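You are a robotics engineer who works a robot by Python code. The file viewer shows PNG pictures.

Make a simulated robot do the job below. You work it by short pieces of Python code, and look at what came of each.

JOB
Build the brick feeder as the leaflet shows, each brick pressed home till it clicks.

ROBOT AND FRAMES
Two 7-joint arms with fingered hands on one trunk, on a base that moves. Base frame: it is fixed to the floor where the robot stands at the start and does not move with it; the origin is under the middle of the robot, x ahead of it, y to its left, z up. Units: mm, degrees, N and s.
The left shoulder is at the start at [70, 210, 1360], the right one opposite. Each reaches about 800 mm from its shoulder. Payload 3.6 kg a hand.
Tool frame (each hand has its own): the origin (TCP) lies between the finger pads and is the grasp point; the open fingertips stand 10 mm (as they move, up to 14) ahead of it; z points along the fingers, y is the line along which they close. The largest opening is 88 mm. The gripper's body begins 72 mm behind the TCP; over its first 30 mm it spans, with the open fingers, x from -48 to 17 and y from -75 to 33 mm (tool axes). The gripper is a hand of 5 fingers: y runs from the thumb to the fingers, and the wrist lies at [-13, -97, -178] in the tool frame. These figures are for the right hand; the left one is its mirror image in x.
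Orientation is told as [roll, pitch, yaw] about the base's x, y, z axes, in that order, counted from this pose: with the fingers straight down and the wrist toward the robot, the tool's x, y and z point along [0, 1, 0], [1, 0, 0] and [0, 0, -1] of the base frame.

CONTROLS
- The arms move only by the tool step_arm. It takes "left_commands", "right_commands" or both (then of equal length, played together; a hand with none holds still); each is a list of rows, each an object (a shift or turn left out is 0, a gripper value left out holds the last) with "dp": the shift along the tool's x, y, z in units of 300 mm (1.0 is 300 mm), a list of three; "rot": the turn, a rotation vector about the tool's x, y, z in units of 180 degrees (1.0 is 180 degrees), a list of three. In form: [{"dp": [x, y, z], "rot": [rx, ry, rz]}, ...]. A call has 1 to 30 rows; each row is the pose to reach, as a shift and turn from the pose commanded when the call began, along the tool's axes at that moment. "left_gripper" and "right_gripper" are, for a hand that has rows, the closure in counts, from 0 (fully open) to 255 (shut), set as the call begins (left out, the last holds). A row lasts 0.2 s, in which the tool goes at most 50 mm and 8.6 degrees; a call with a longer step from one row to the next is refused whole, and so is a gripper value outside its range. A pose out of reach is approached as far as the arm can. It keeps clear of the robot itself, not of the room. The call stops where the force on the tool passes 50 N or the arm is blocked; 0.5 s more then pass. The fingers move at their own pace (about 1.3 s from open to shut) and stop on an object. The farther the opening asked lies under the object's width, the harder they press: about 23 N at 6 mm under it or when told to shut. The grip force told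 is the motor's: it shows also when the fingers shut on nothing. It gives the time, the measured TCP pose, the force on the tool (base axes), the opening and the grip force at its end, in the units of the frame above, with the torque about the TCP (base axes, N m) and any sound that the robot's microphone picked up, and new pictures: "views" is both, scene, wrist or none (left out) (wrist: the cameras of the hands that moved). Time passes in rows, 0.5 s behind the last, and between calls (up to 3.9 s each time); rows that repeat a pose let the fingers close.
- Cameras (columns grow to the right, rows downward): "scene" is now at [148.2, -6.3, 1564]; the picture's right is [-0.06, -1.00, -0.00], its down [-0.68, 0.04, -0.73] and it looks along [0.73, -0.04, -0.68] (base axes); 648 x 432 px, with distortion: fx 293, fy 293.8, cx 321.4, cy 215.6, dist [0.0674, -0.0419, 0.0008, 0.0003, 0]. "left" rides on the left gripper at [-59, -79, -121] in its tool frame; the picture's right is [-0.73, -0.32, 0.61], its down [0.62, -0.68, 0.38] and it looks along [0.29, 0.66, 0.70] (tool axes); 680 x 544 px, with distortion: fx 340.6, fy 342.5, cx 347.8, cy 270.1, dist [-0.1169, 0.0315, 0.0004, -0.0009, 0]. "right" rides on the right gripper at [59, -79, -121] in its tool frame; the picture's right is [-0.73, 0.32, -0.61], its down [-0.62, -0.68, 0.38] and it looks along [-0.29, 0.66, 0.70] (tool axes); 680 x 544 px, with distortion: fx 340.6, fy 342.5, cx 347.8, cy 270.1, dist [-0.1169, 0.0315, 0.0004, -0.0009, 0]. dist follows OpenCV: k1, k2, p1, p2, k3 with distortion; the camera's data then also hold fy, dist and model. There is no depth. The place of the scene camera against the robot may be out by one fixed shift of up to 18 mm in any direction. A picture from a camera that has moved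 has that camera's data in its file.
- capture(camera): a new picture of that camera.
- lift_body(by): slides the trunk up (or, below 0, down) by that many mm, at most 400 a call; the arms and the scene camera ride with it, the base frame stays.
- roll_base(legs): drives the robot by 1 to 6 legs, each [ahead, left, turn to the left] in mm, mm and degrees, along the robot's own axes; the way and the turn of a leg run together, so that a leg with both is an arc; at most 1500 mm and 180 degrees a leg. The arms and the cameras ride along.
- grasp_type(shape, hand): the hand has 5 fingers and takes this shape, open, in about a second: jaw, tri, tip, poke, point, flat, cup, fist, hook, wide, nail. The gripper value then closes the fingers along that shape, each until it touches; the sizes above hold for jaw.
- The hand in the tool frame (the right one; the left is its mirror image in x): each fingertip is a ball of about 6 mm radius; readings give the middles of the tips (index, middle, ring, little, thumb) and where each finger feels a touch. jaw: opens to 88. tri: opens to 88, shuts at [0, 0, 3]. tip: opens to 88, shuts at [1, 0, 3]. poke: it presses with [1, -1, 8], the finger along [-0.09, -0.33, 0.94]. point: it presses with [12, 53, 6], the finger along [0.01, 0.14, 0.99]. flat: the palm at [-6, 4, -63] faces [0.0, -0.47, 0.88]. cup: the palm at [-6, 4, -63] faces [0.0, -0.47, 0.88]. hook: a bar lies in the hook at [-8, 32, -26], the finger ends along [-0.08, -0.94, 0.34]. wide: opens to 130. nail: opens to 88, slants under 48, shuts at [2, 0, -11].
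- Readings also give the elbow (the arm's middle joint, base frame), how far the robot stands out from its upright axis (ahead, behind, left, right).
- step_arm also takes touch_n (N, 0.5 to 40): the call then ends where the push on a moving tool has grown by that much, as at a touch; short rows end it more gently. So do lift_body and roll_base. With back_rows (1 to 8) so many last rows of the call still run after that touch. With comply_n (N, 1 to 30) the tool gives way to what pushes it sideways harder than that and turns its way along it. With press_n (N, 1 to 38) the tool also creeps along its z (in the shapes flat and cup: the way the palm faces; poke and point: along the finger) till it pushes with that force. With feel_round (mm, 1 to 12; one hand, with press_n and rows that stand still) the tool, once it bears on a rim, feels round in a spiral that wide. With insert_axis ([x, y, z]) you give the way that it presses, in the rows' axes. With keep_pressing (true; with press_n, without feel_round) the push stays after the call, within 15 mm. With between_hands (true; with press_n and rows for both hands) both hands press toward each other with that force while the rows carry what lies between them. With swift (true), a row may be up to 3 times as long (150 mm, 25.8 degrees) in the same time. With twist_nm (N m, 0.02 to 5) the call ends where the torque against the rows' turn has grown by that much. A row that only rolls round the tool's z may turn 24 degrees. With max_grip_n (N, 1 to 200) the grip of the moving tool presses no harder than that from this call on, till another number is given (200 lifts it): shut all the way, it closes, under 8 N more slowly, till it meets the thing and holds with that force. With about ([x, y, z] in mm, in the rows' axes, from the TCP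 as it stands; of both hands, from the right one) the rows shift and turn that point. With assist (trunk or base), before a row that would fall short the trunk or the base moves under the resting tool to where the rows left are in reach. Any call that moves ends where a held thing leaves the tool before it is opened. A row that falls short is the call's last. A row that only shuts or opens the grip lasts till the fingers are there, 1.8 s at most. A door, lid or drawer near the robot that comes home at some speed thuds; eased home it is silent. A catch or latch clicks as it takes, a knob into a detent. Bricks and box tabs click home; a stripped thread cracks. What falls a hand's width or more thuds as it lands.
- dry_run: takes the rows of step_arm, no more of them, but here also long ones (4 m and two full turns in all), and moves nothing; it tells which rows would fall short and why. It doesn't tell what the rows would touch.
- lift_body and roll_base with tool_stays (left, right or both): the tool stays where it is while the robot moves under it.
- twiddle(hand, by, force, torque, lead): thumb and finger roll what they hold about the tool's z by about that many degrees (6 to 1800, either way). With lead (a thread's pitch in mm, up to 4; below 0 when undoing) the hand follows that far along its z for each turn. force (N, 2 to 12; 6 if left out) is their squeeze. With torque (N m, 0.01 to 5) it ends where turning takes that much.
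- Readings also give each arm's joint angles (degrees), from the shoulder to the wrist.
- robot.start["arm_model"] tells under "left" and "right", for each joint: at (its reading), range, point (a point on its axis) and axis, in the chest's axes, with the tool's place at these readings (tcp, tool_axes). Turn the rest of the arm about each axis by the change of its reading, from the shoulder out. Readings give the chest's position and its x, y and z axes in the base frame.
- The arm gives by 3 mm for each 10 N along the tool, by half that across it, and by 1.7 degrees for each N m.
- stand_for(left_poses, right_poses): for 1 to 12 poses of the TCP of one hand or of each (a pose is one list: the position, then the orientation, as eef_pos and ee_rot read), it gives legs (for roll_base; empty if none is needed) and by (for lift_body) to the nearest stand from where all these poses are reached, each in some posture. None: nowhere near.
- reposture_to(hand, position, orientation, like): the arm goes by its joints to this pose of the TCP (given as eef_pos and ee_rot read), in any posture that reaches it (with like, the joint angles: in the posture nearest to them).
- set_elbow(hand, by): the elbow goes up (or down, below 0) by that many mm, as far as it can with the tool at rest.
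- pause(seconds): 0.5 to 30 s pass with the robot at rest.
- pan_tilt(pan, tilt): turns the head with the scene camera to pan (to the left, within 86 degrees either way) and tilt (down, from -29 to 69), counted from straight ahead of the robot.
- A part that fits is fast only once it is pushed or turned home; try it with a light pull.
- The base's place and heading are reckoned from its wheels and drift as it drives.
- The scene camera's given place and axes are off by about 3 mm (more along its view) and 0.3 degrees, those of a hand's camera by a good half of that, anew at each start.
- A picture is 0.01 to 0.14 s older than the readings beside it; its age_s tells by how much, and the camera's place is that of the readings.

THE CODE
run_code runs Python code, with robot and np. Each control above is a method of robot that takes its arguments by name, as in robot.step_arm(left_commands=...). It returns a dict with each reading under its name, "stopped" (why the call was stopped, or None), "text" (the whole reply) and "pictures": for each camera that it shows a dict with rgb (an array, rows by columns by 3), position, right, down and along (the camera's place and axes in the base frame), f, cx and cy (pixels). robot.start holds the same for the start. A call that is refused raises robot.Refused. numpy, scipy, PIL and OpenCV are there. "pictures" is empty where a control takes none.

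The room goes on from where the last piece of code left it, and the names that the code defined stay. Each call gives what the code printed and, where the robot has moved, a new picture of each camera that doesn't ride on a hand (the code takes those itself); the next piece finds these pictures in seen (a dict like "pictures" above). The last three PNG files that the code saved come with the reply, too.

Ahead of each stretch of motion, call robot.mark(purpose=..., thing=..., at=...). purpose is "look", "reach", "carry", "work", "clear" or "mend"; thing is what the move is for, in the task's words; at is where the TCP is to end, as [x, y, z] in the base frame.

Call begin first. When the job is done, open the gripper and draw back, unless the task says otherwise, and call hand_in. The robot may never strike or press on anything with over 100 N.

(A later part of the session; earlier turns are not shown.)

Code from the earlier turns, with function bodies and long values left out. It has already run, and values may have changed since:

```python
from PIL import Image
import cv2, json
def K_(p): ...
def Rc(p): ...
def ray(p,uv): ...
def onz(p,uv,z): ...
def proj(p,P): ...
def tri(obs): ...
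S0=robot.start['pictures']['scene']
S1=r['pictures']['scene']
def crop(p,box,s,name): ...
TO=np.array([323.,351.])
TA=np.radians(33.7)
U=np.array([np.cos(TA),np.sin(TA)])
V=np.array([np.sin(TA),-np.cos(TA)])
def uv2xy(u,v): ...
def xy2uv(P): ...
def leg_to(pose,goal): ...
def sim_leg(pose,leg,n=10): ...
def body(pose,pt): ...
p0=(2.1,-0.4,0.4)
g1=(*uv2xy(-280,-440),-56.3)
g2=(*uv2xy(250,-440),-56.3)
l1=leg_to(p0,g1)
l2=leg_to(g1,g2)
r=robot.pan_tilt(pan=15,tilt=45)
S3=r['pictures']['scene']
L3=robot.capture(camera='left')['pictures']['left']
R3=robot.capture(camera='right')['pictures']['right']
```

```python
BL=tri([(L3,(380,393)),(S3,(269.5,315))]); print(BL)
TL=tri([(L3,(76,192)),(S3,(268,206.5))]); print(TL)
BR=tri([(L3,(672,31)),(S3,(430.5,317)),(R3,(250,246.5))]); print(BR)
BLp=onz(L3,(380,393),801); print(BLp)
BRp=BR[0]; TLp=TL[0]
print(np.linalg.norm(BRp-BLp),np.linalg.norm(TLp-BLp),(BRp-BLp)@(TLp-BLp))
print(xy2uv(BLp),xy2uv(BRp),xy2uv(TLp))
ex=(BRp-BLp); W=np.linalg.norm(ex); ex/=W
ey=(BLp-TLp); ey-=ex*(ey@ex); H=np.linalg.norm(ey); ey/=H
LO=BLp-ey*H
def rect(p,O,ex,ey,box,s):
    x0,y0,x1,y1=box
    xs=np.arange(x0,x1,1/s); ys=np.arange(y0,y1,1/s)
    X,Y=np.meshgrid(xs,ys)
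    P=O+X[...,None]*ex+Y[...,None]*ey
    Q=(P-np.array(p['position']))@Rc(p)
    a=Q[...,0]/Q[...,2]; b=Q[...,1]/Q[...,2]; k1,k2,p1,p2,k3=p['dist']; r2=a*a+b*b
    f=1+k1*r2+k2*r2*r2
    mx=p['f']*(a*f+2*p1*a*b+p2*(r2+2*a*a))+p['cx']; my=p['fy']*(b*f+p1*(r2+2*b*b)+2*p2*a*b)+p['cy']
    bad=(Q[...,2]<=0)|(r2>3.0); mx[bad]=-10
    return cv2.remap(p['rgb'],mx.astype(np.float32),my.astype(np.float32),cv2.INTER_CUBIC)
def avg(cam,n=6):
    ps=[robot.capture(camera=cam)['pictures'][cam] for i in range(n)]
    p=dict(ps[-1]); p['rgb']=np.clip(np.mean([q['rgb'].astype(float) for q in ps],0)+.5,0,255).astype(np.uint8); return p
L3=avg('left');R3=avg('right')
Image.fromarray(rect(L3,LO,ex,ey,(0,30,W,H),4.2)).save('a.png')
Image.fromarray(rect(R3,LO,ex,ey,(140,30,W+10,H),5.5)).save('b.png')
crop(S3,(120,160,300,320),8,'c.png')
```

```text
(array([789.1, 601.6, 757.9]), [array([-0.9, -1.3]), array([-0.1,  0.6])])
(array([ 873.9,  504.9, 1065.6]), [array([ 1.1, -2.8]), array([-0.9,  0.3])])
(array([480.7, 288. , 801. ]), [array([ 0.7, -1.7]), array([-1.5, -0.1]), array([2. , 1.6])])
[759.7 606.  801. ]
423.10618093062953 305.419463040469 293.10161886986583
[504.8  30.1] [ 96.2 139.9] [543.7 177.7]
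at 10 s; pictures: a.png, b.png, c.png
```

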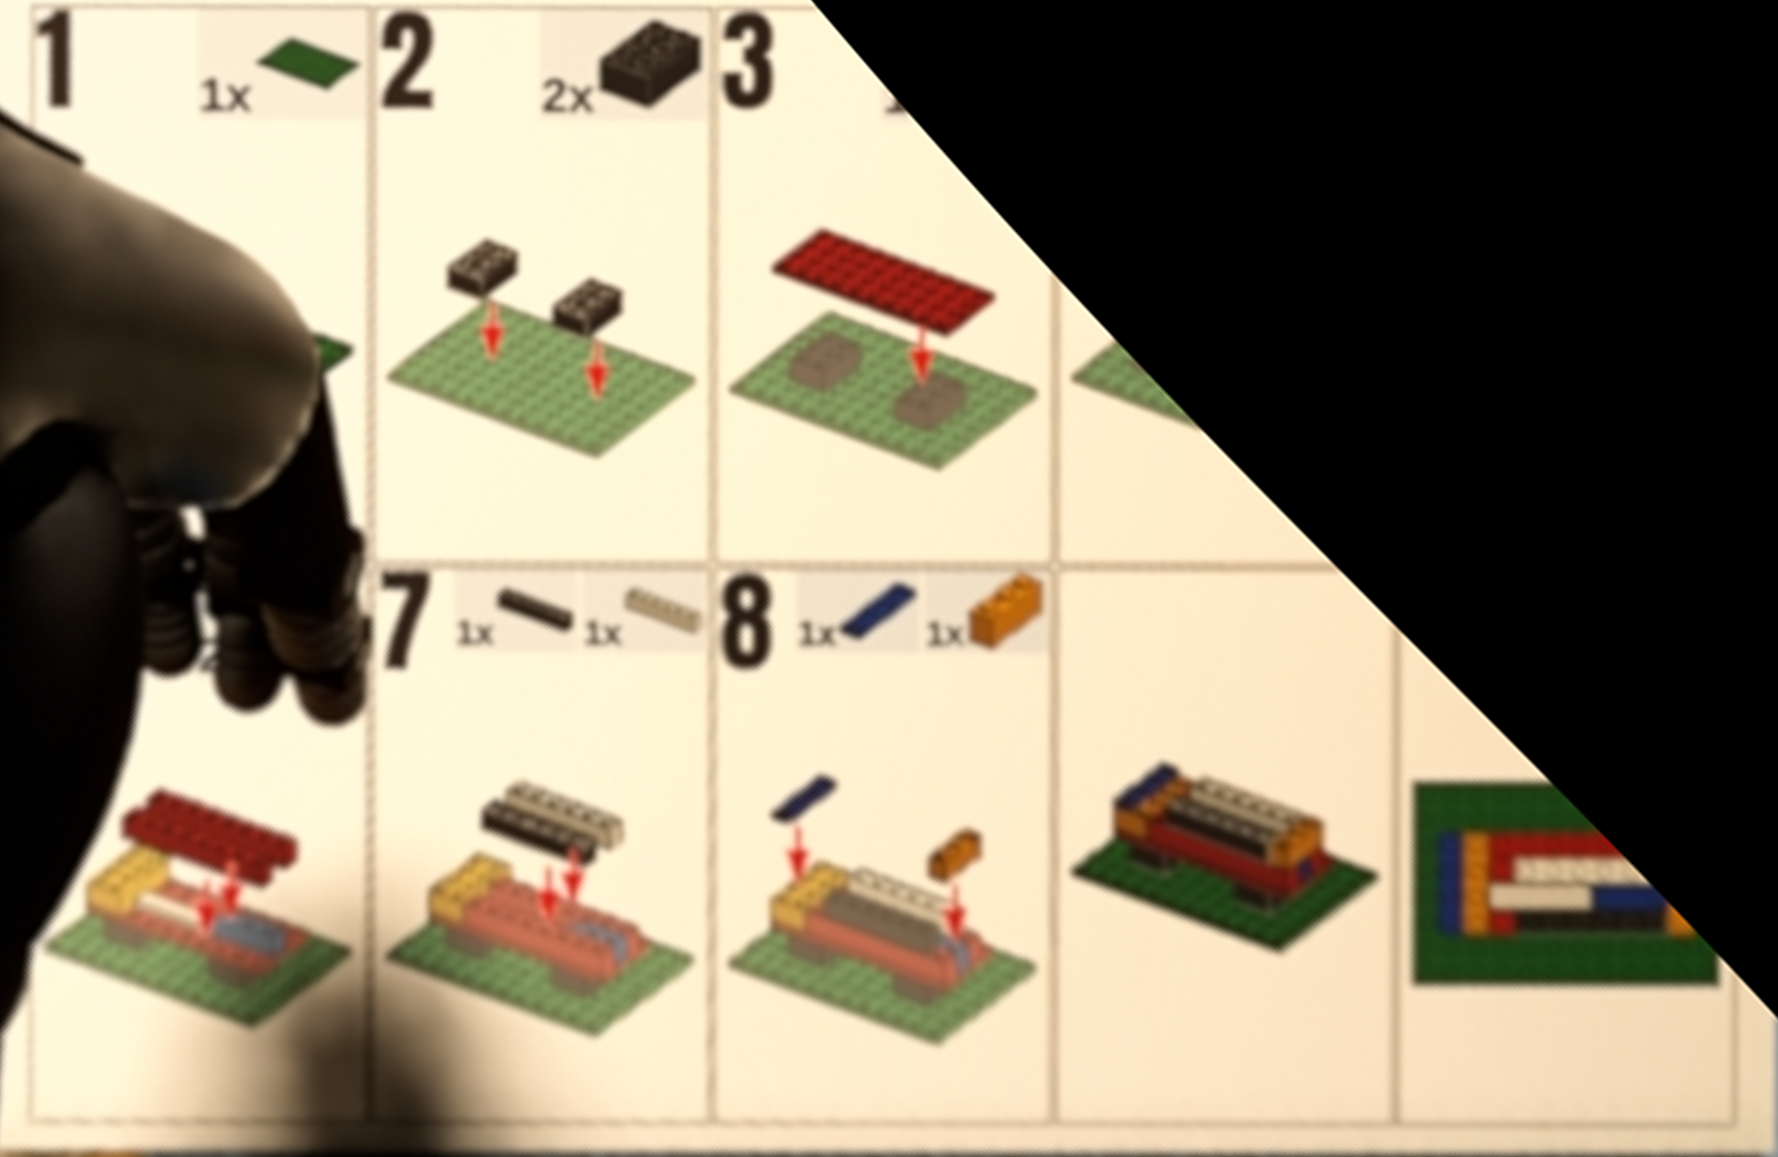

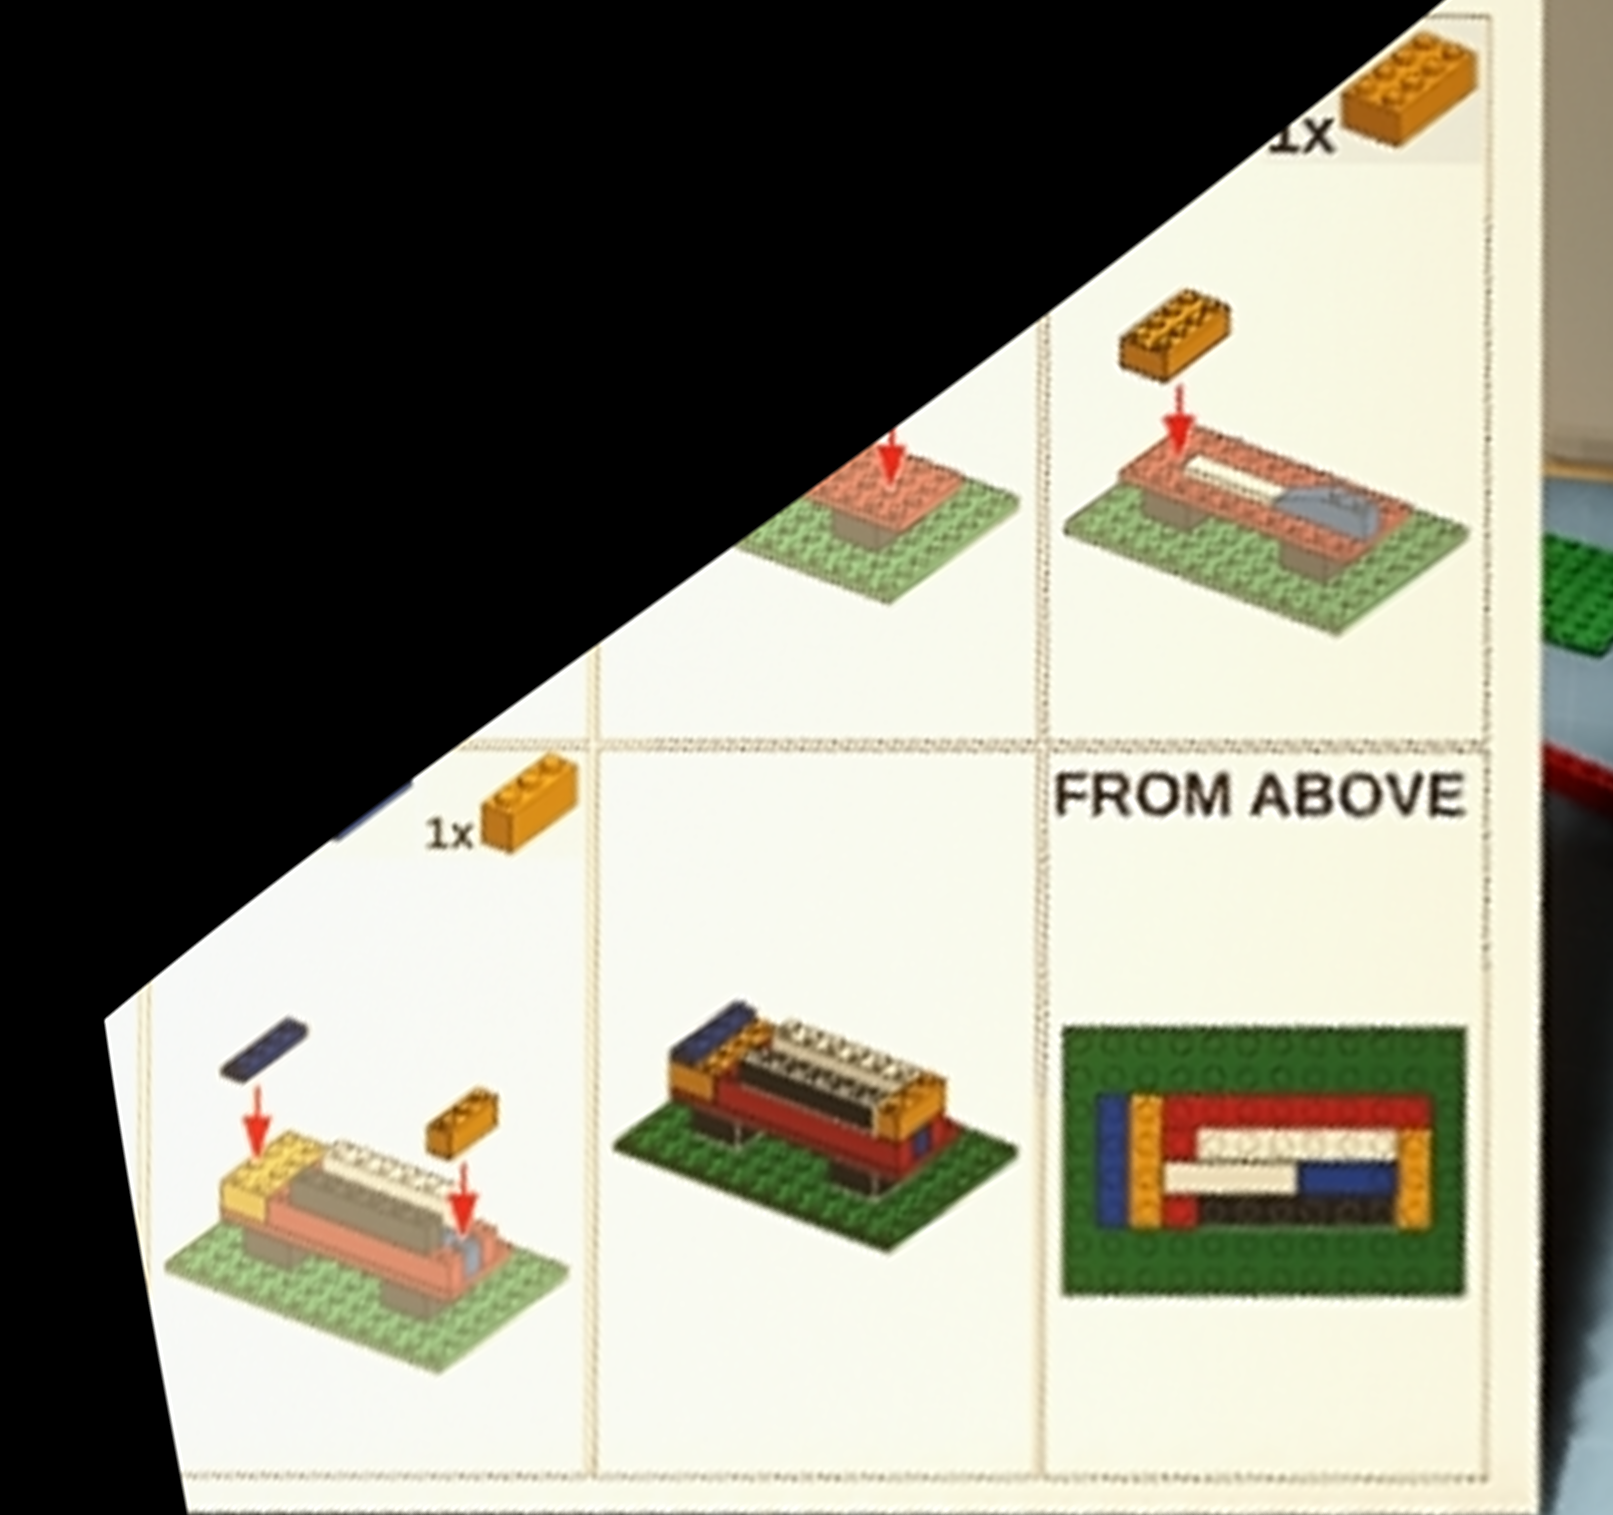

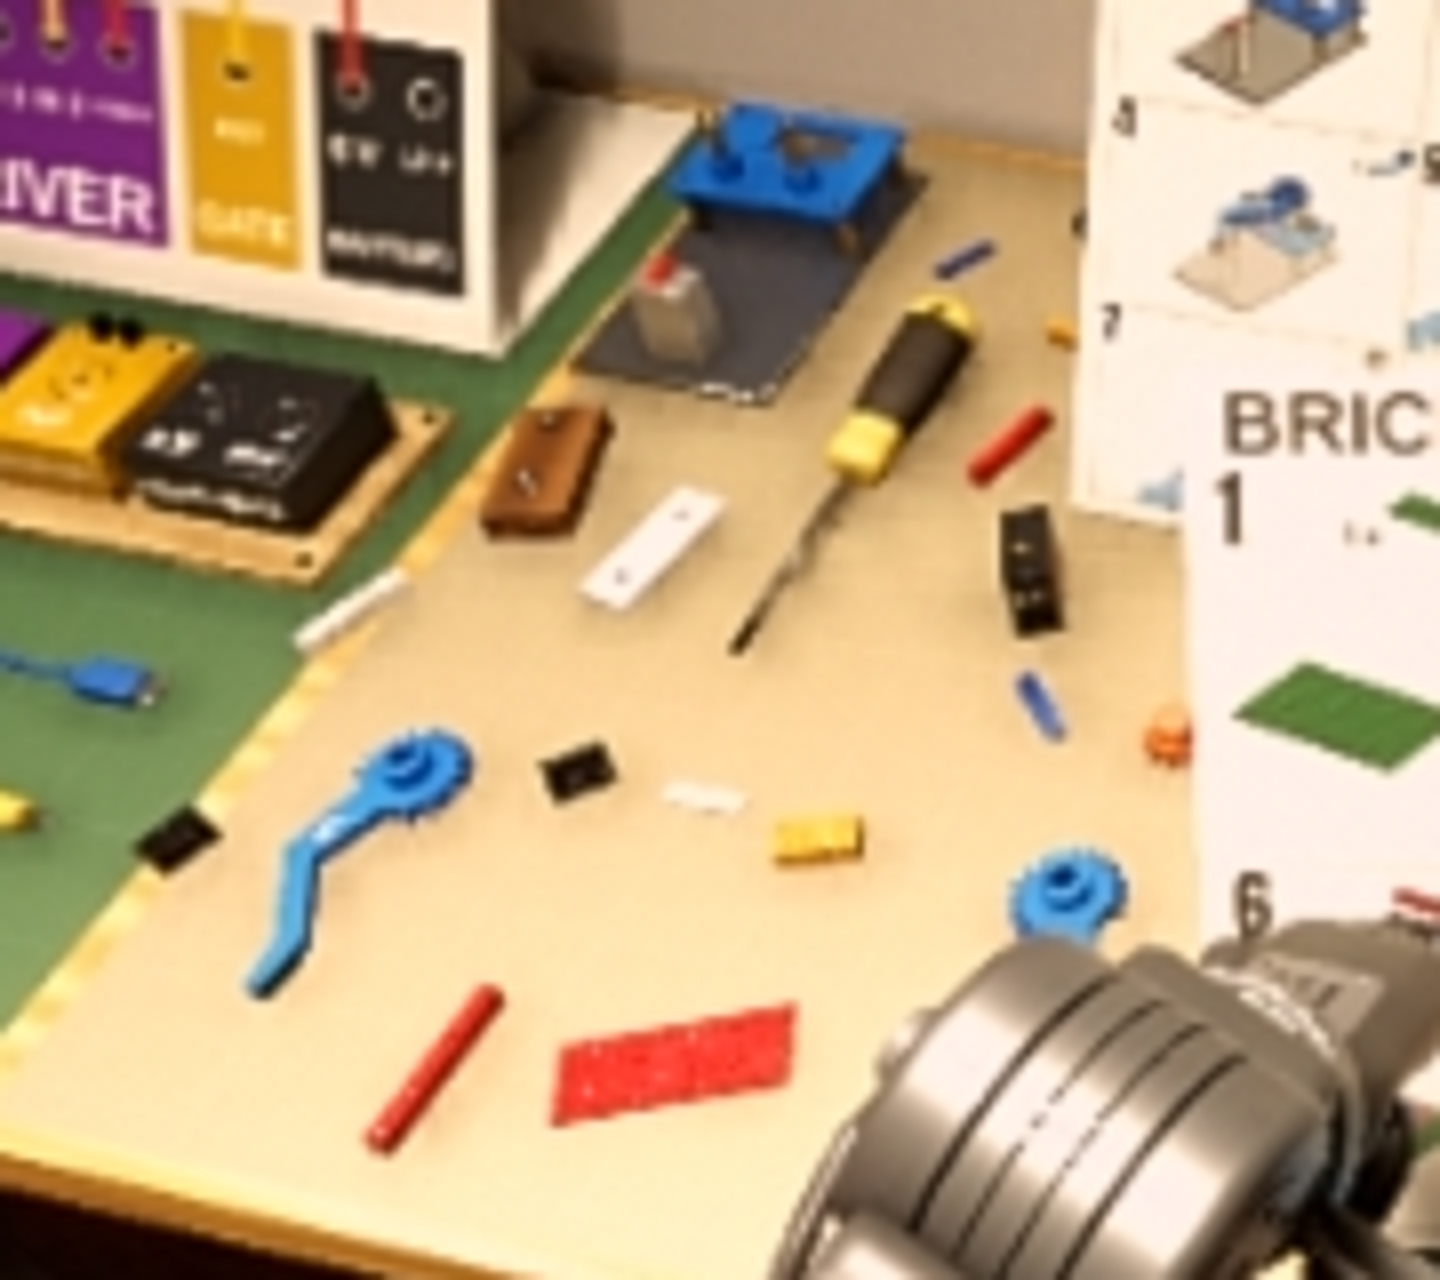

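```python
from PIL import ImageDraw
S3=avg('scene')
def topview(p,u0,u1,v0,v1,s,z=803,grid=100):
    O=np.array([*uv2xy(u1,v1),z]); 
    im=Image.fromarray(rect(p,O,np.array([*-U,0]),np.array([*-V,0]),(0,0,u1-u0,v1-v0),s))
    d=ImageDraw.Draw(im)
    if grid:
        for u in np.arange(np.ceil(u0/grid)*grid,u1,grid):
            d.text(((u1-u)*s+2,2),str(int(u)),fill=(0,255,255))
            for v in np.arange(np.ceil(v0/grid)*grid,v1,grid):
                x,y=(u1-u)*s,(v1-v)*s; d.line([x-4,y,x+4,y],fill=(255,0,255)); d.line([x,y-4,x,y+4],fill=(255,0,255))
        for v in np.arange(np.ceil(v0/grid)*grid,v1,grid): d.text((2,(v1-v)*s),str(int(v)),fill=(0,255,255))
    return im
topview(S3,-50,1050,-50,650,1.6).save('a.png')
topview(S1,-50,1050,-50,650,1.6).save('b.png')
crop(S3,(265,205,445,320),9,'c.png')
```

```text
at 10 s; pictures: a.png, b.png, c.png
```

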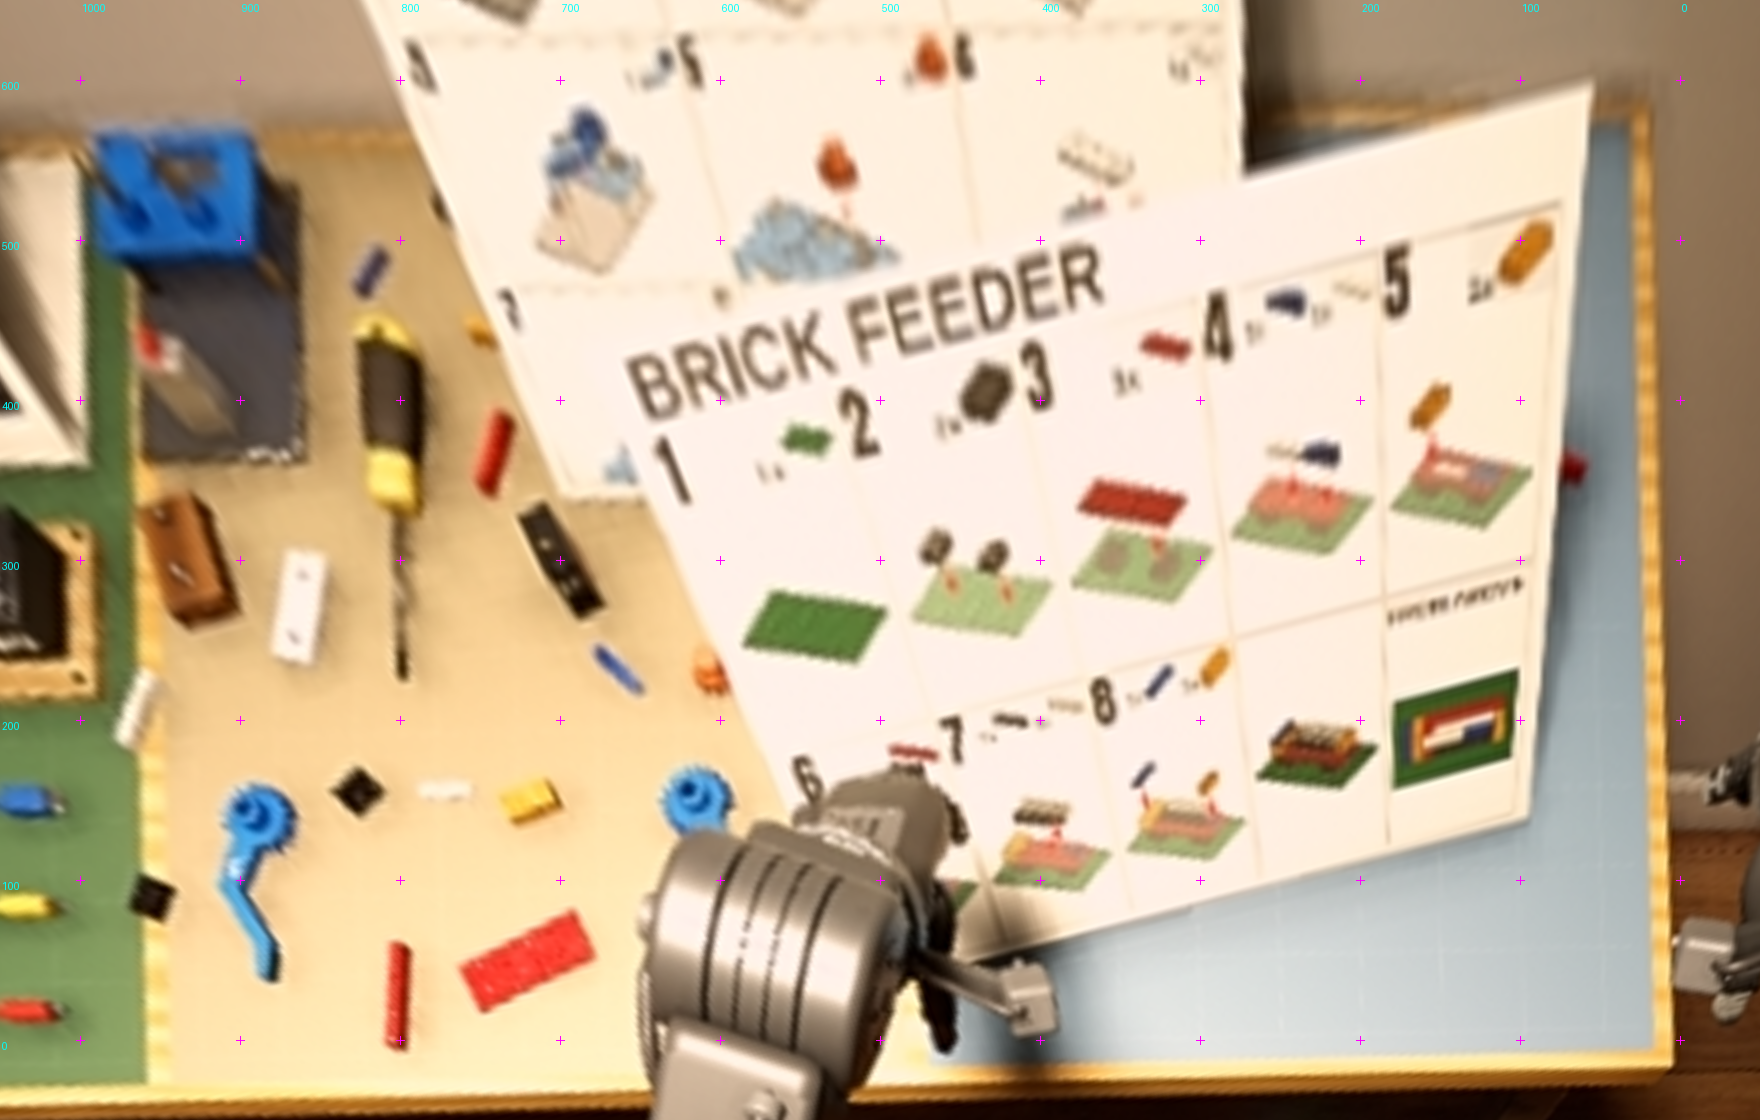

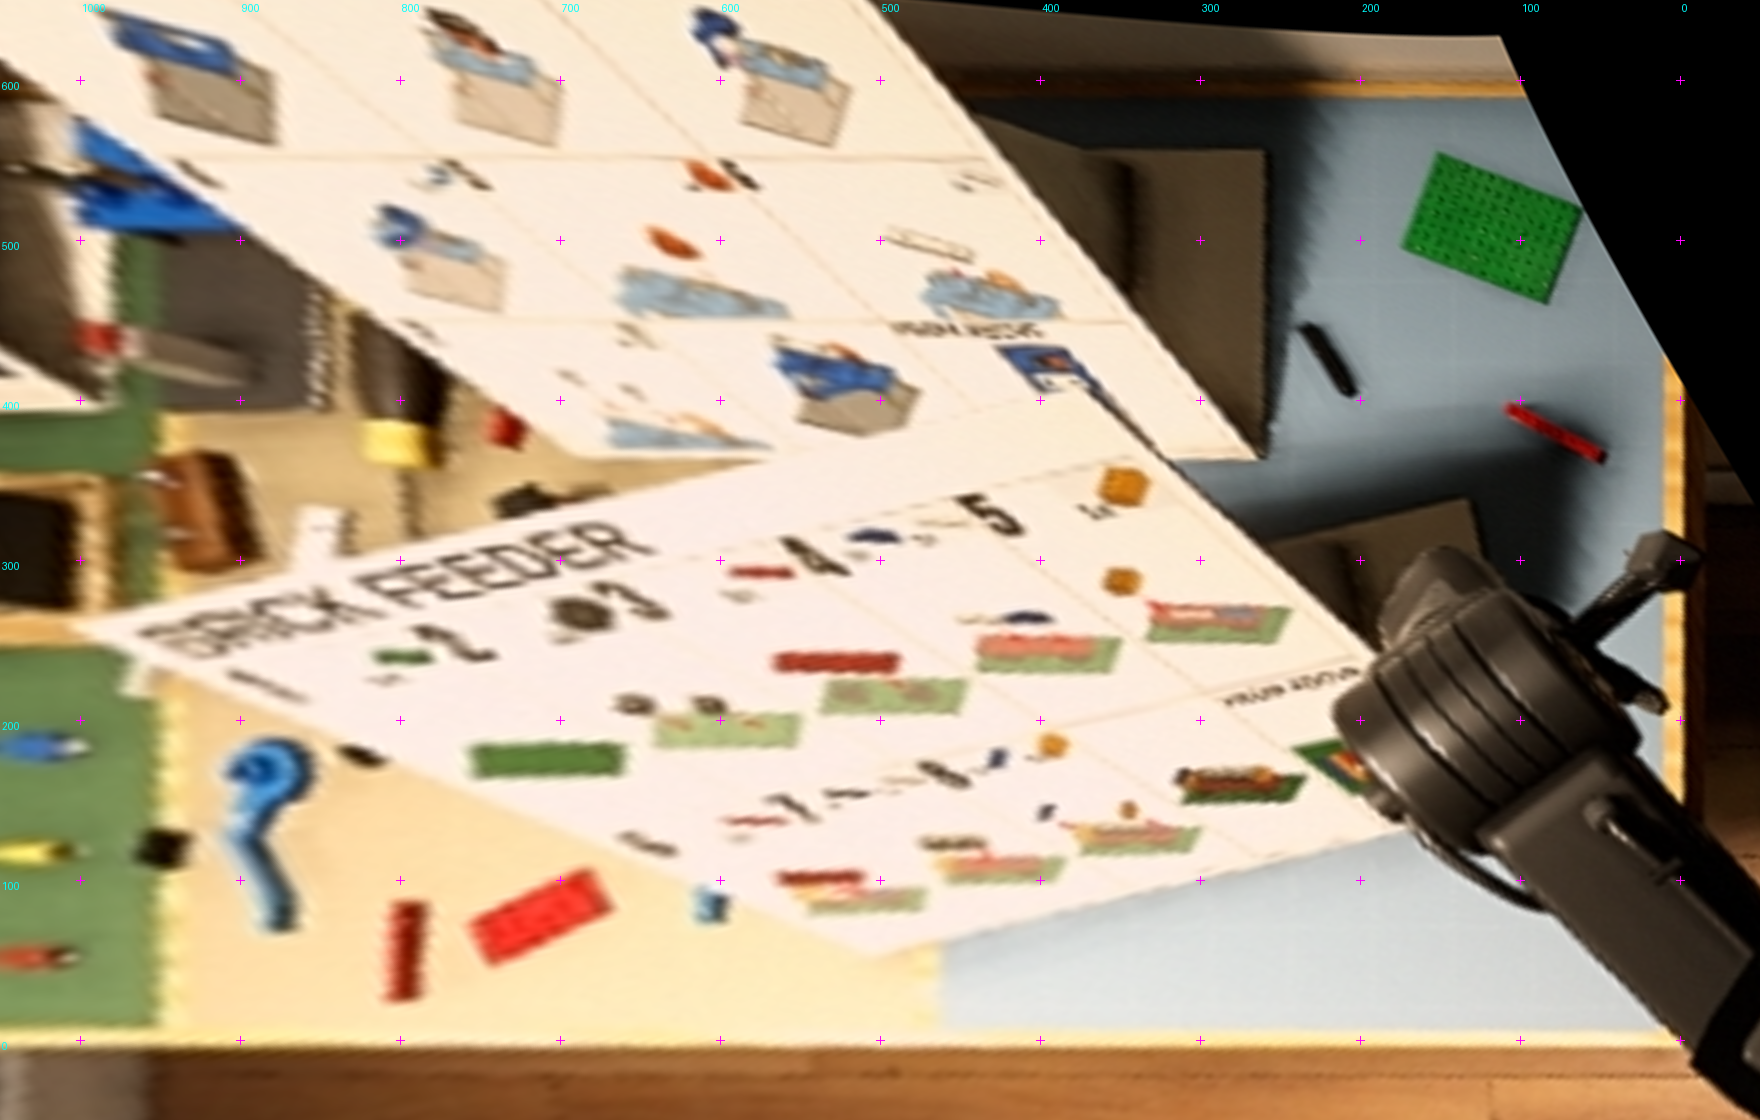

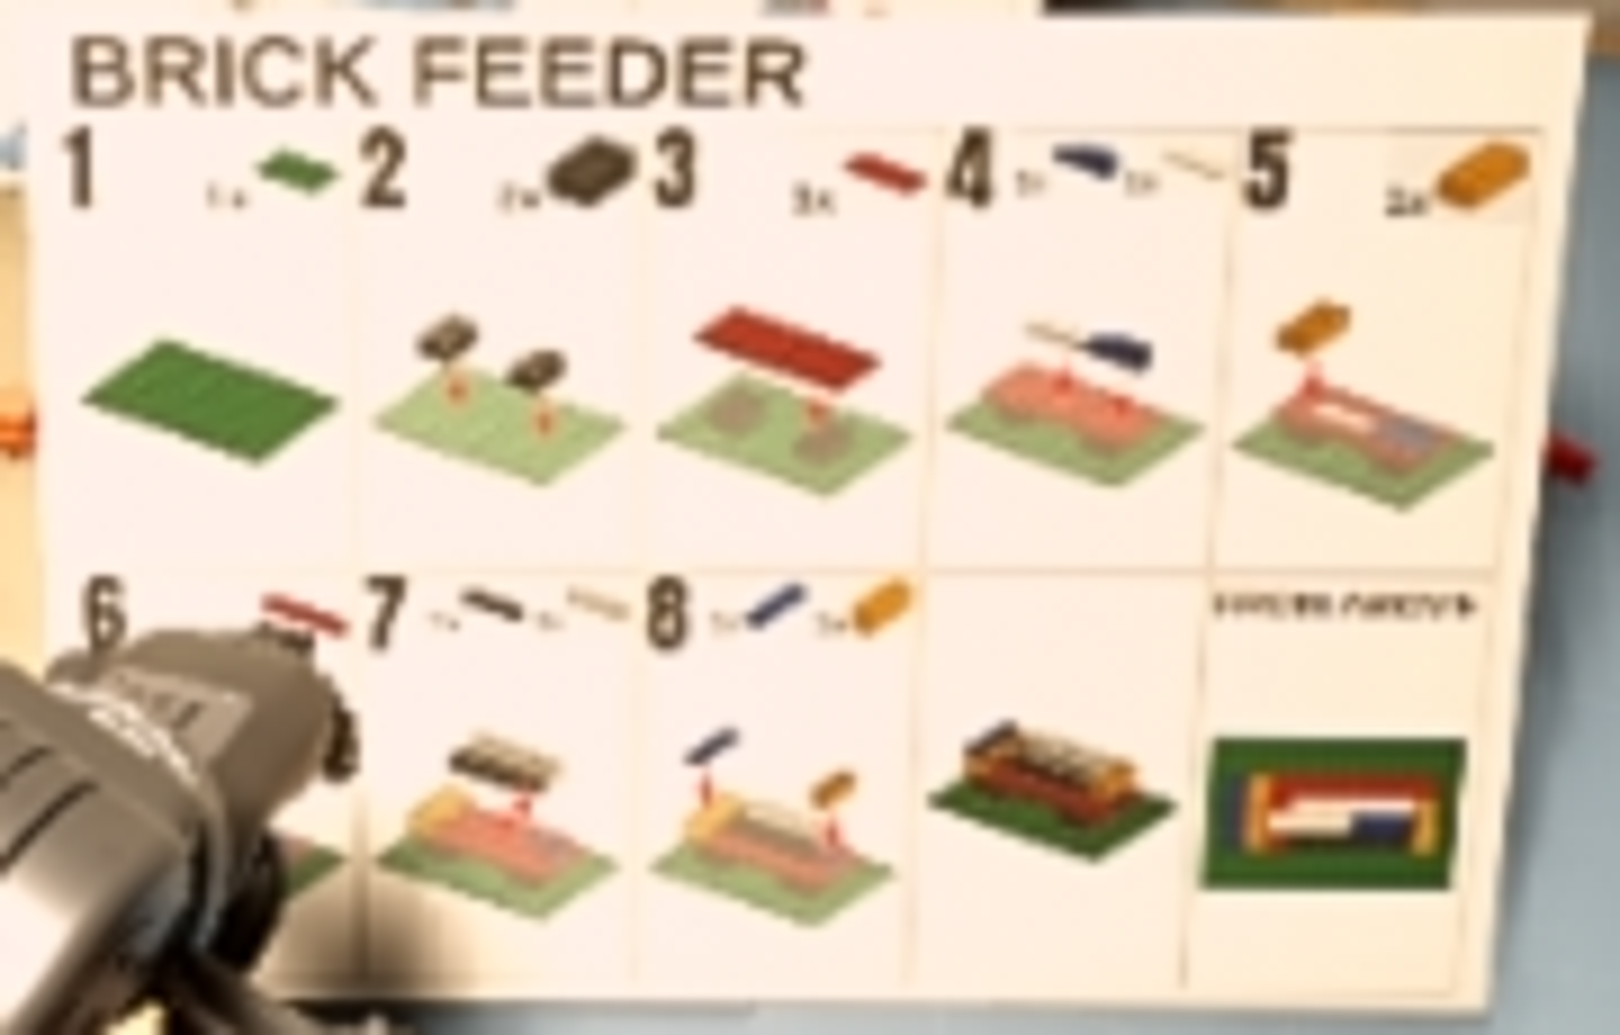

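```python
pts={'i2':(160,45),'p2':(130,115),'i3':(240,45),'p3':(210,115),'i4a':(290,42),'i4b':(320,42),'p4':(290,115),'i6':(75,175),'p6':(48,245),'p7':(130,245)}
for du in (150,200,250,300,350):
    q=dict(R3); q['position']=np.array(R3['position'])+np.array([*(U*du),0])
    print(du,{k:tuple(np.round(proj(q,LO+a*ex+b*ey)).astype(int).tolist()) for k,(a,b) in pts.items()})
Image.fromarray(rect(R3,LO,ex,ey,(328,70,412,150),16)).save('a.png')
Image.fromarray(rect(R3,LO,ex,ey,(245,200,412,275),10)).save('b.png')
```

```text
150 {'i2': (274, -64), 'p2': (188, 0), 'i3': (361, 16), 'p3': (281, 68), 'i4a': (408, 55), 'i4b': (432, 78), 'p4': (357, 126), 'i6': (78, 28), 'p6': (10, 93), 'p7': (119, 151)}
200 {'i2': (326, -9), 'p2': (241, 50), 'i3': (404, 63), 'p3': (327, 113), 'i4a': (447, 98), 'i4b': (468, 120), 'p4': (396, 165), 'i6': (136, 77), 'p6': (68, 139), 'p7': (167, 190)}
250 {'i2': (374, 43), 'p2': (291, 97), 'i3': (444, 108), 'p3': (369, 154), 'i4a': (481, 140), 'i4b': (500, 158), 'p4': (431, 202), 'i6': (189, 123), 'p6': (121, 181), 'p7': (213, 228)}
300 {'i2': (419, 91), 'p2': (338, 142), 'i3': (480, 150), 'p3': (408, 194), 'i4a': (512, 178), 'i4b': (528, 194), 'p4': (463, 235), 'i6': (240, 167), 'p6': (171, 221), 'p7': (257, 263)}
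350 {'i2': (459, 137), 'p2': (381, 185), 'i3': (512, 188), 'p3': (443, 230), 'i4a': (540, 213), 'i4b': (554, 227), 'p4': (491, 266), 'i6': (288, 209), 'p6': (219, 258), 'p7': (298, 295)}
at 10 s; pictures: a.png, b.png
```

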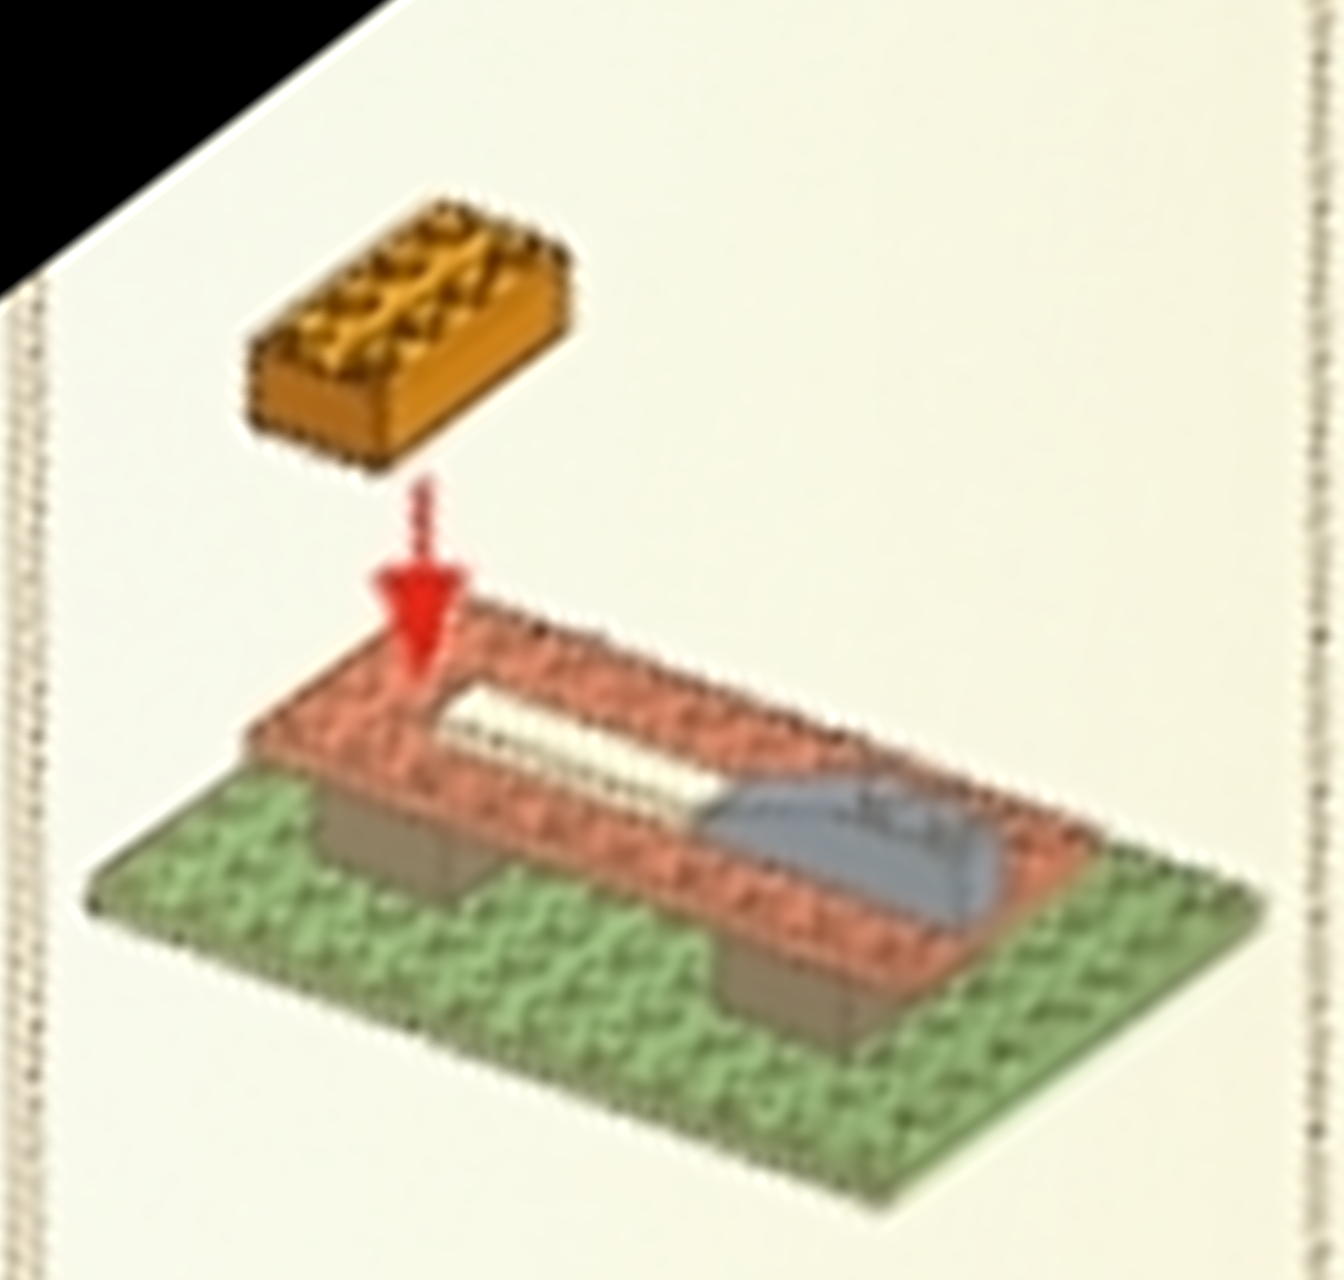

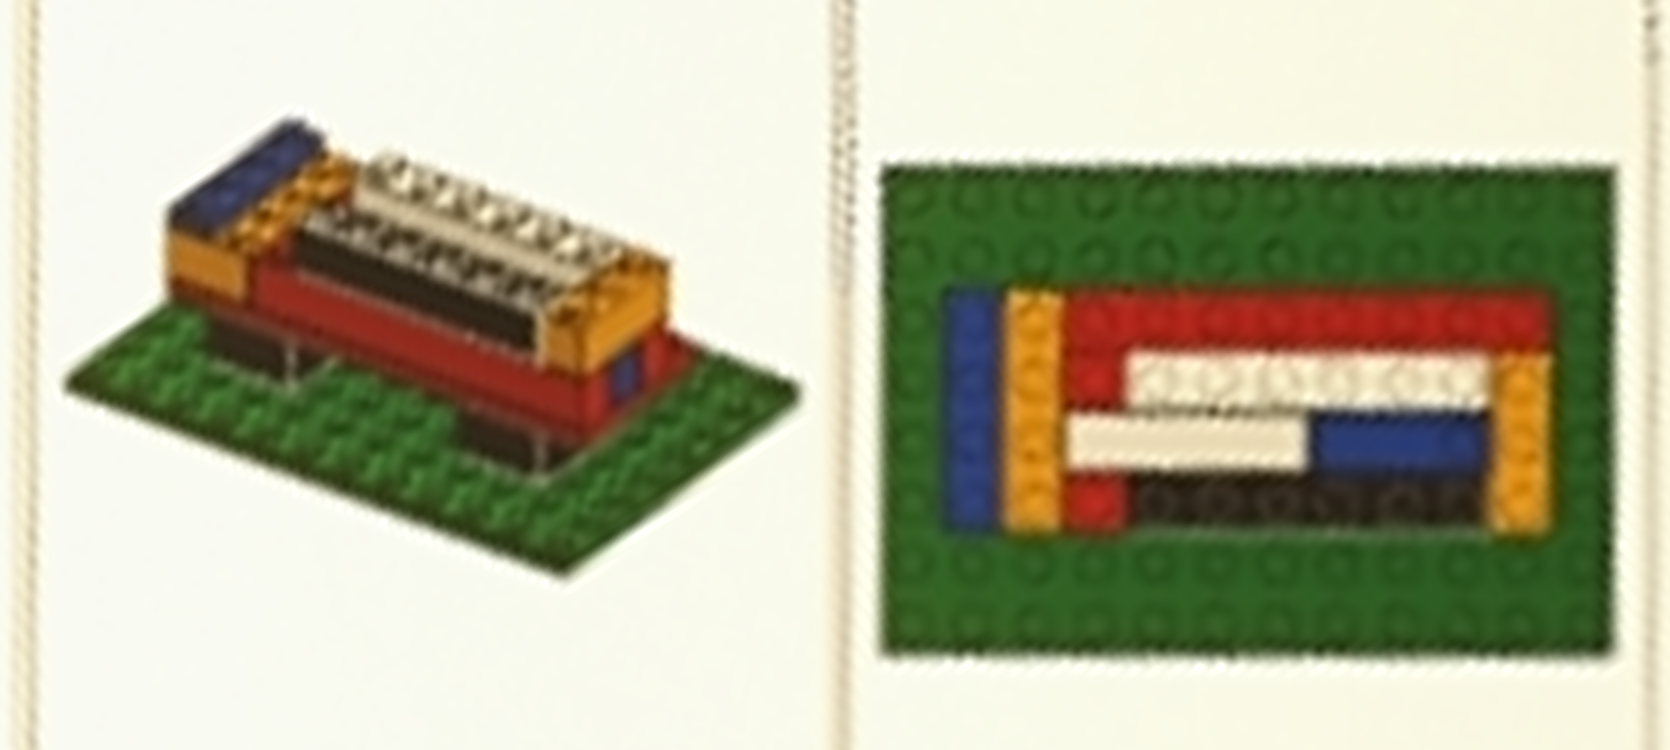

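```python
robot.mark(purpose="look",thing="brick feeder leaflet",at=[float(363.3+U[0]*250),float(388.7+U[1]*250),999])
r=robot.roll_base(legs=[[0,250,0]])
print(r['robot x, y, heading'],r['stopped'],r['right_eef_pos'])
R4=avg('right',8);L4=avg('left');S4=avg('scene')
Image.fromarray(rect(R4,LO,ex,ey,(80,25,340,150),7)).save('a.png')
Image.fromarray(rect(R4,LO,ex,ey,(0,155,260,290),7)).save('b.png')
crop(L4,(0,0,680,544),2,'c.png')
```

```text
[499.9, 994.1, -56.5] None [564.6, 523.9, 998.7]
at 12 s; pictures: scene, a.png, b.png, c.png
```

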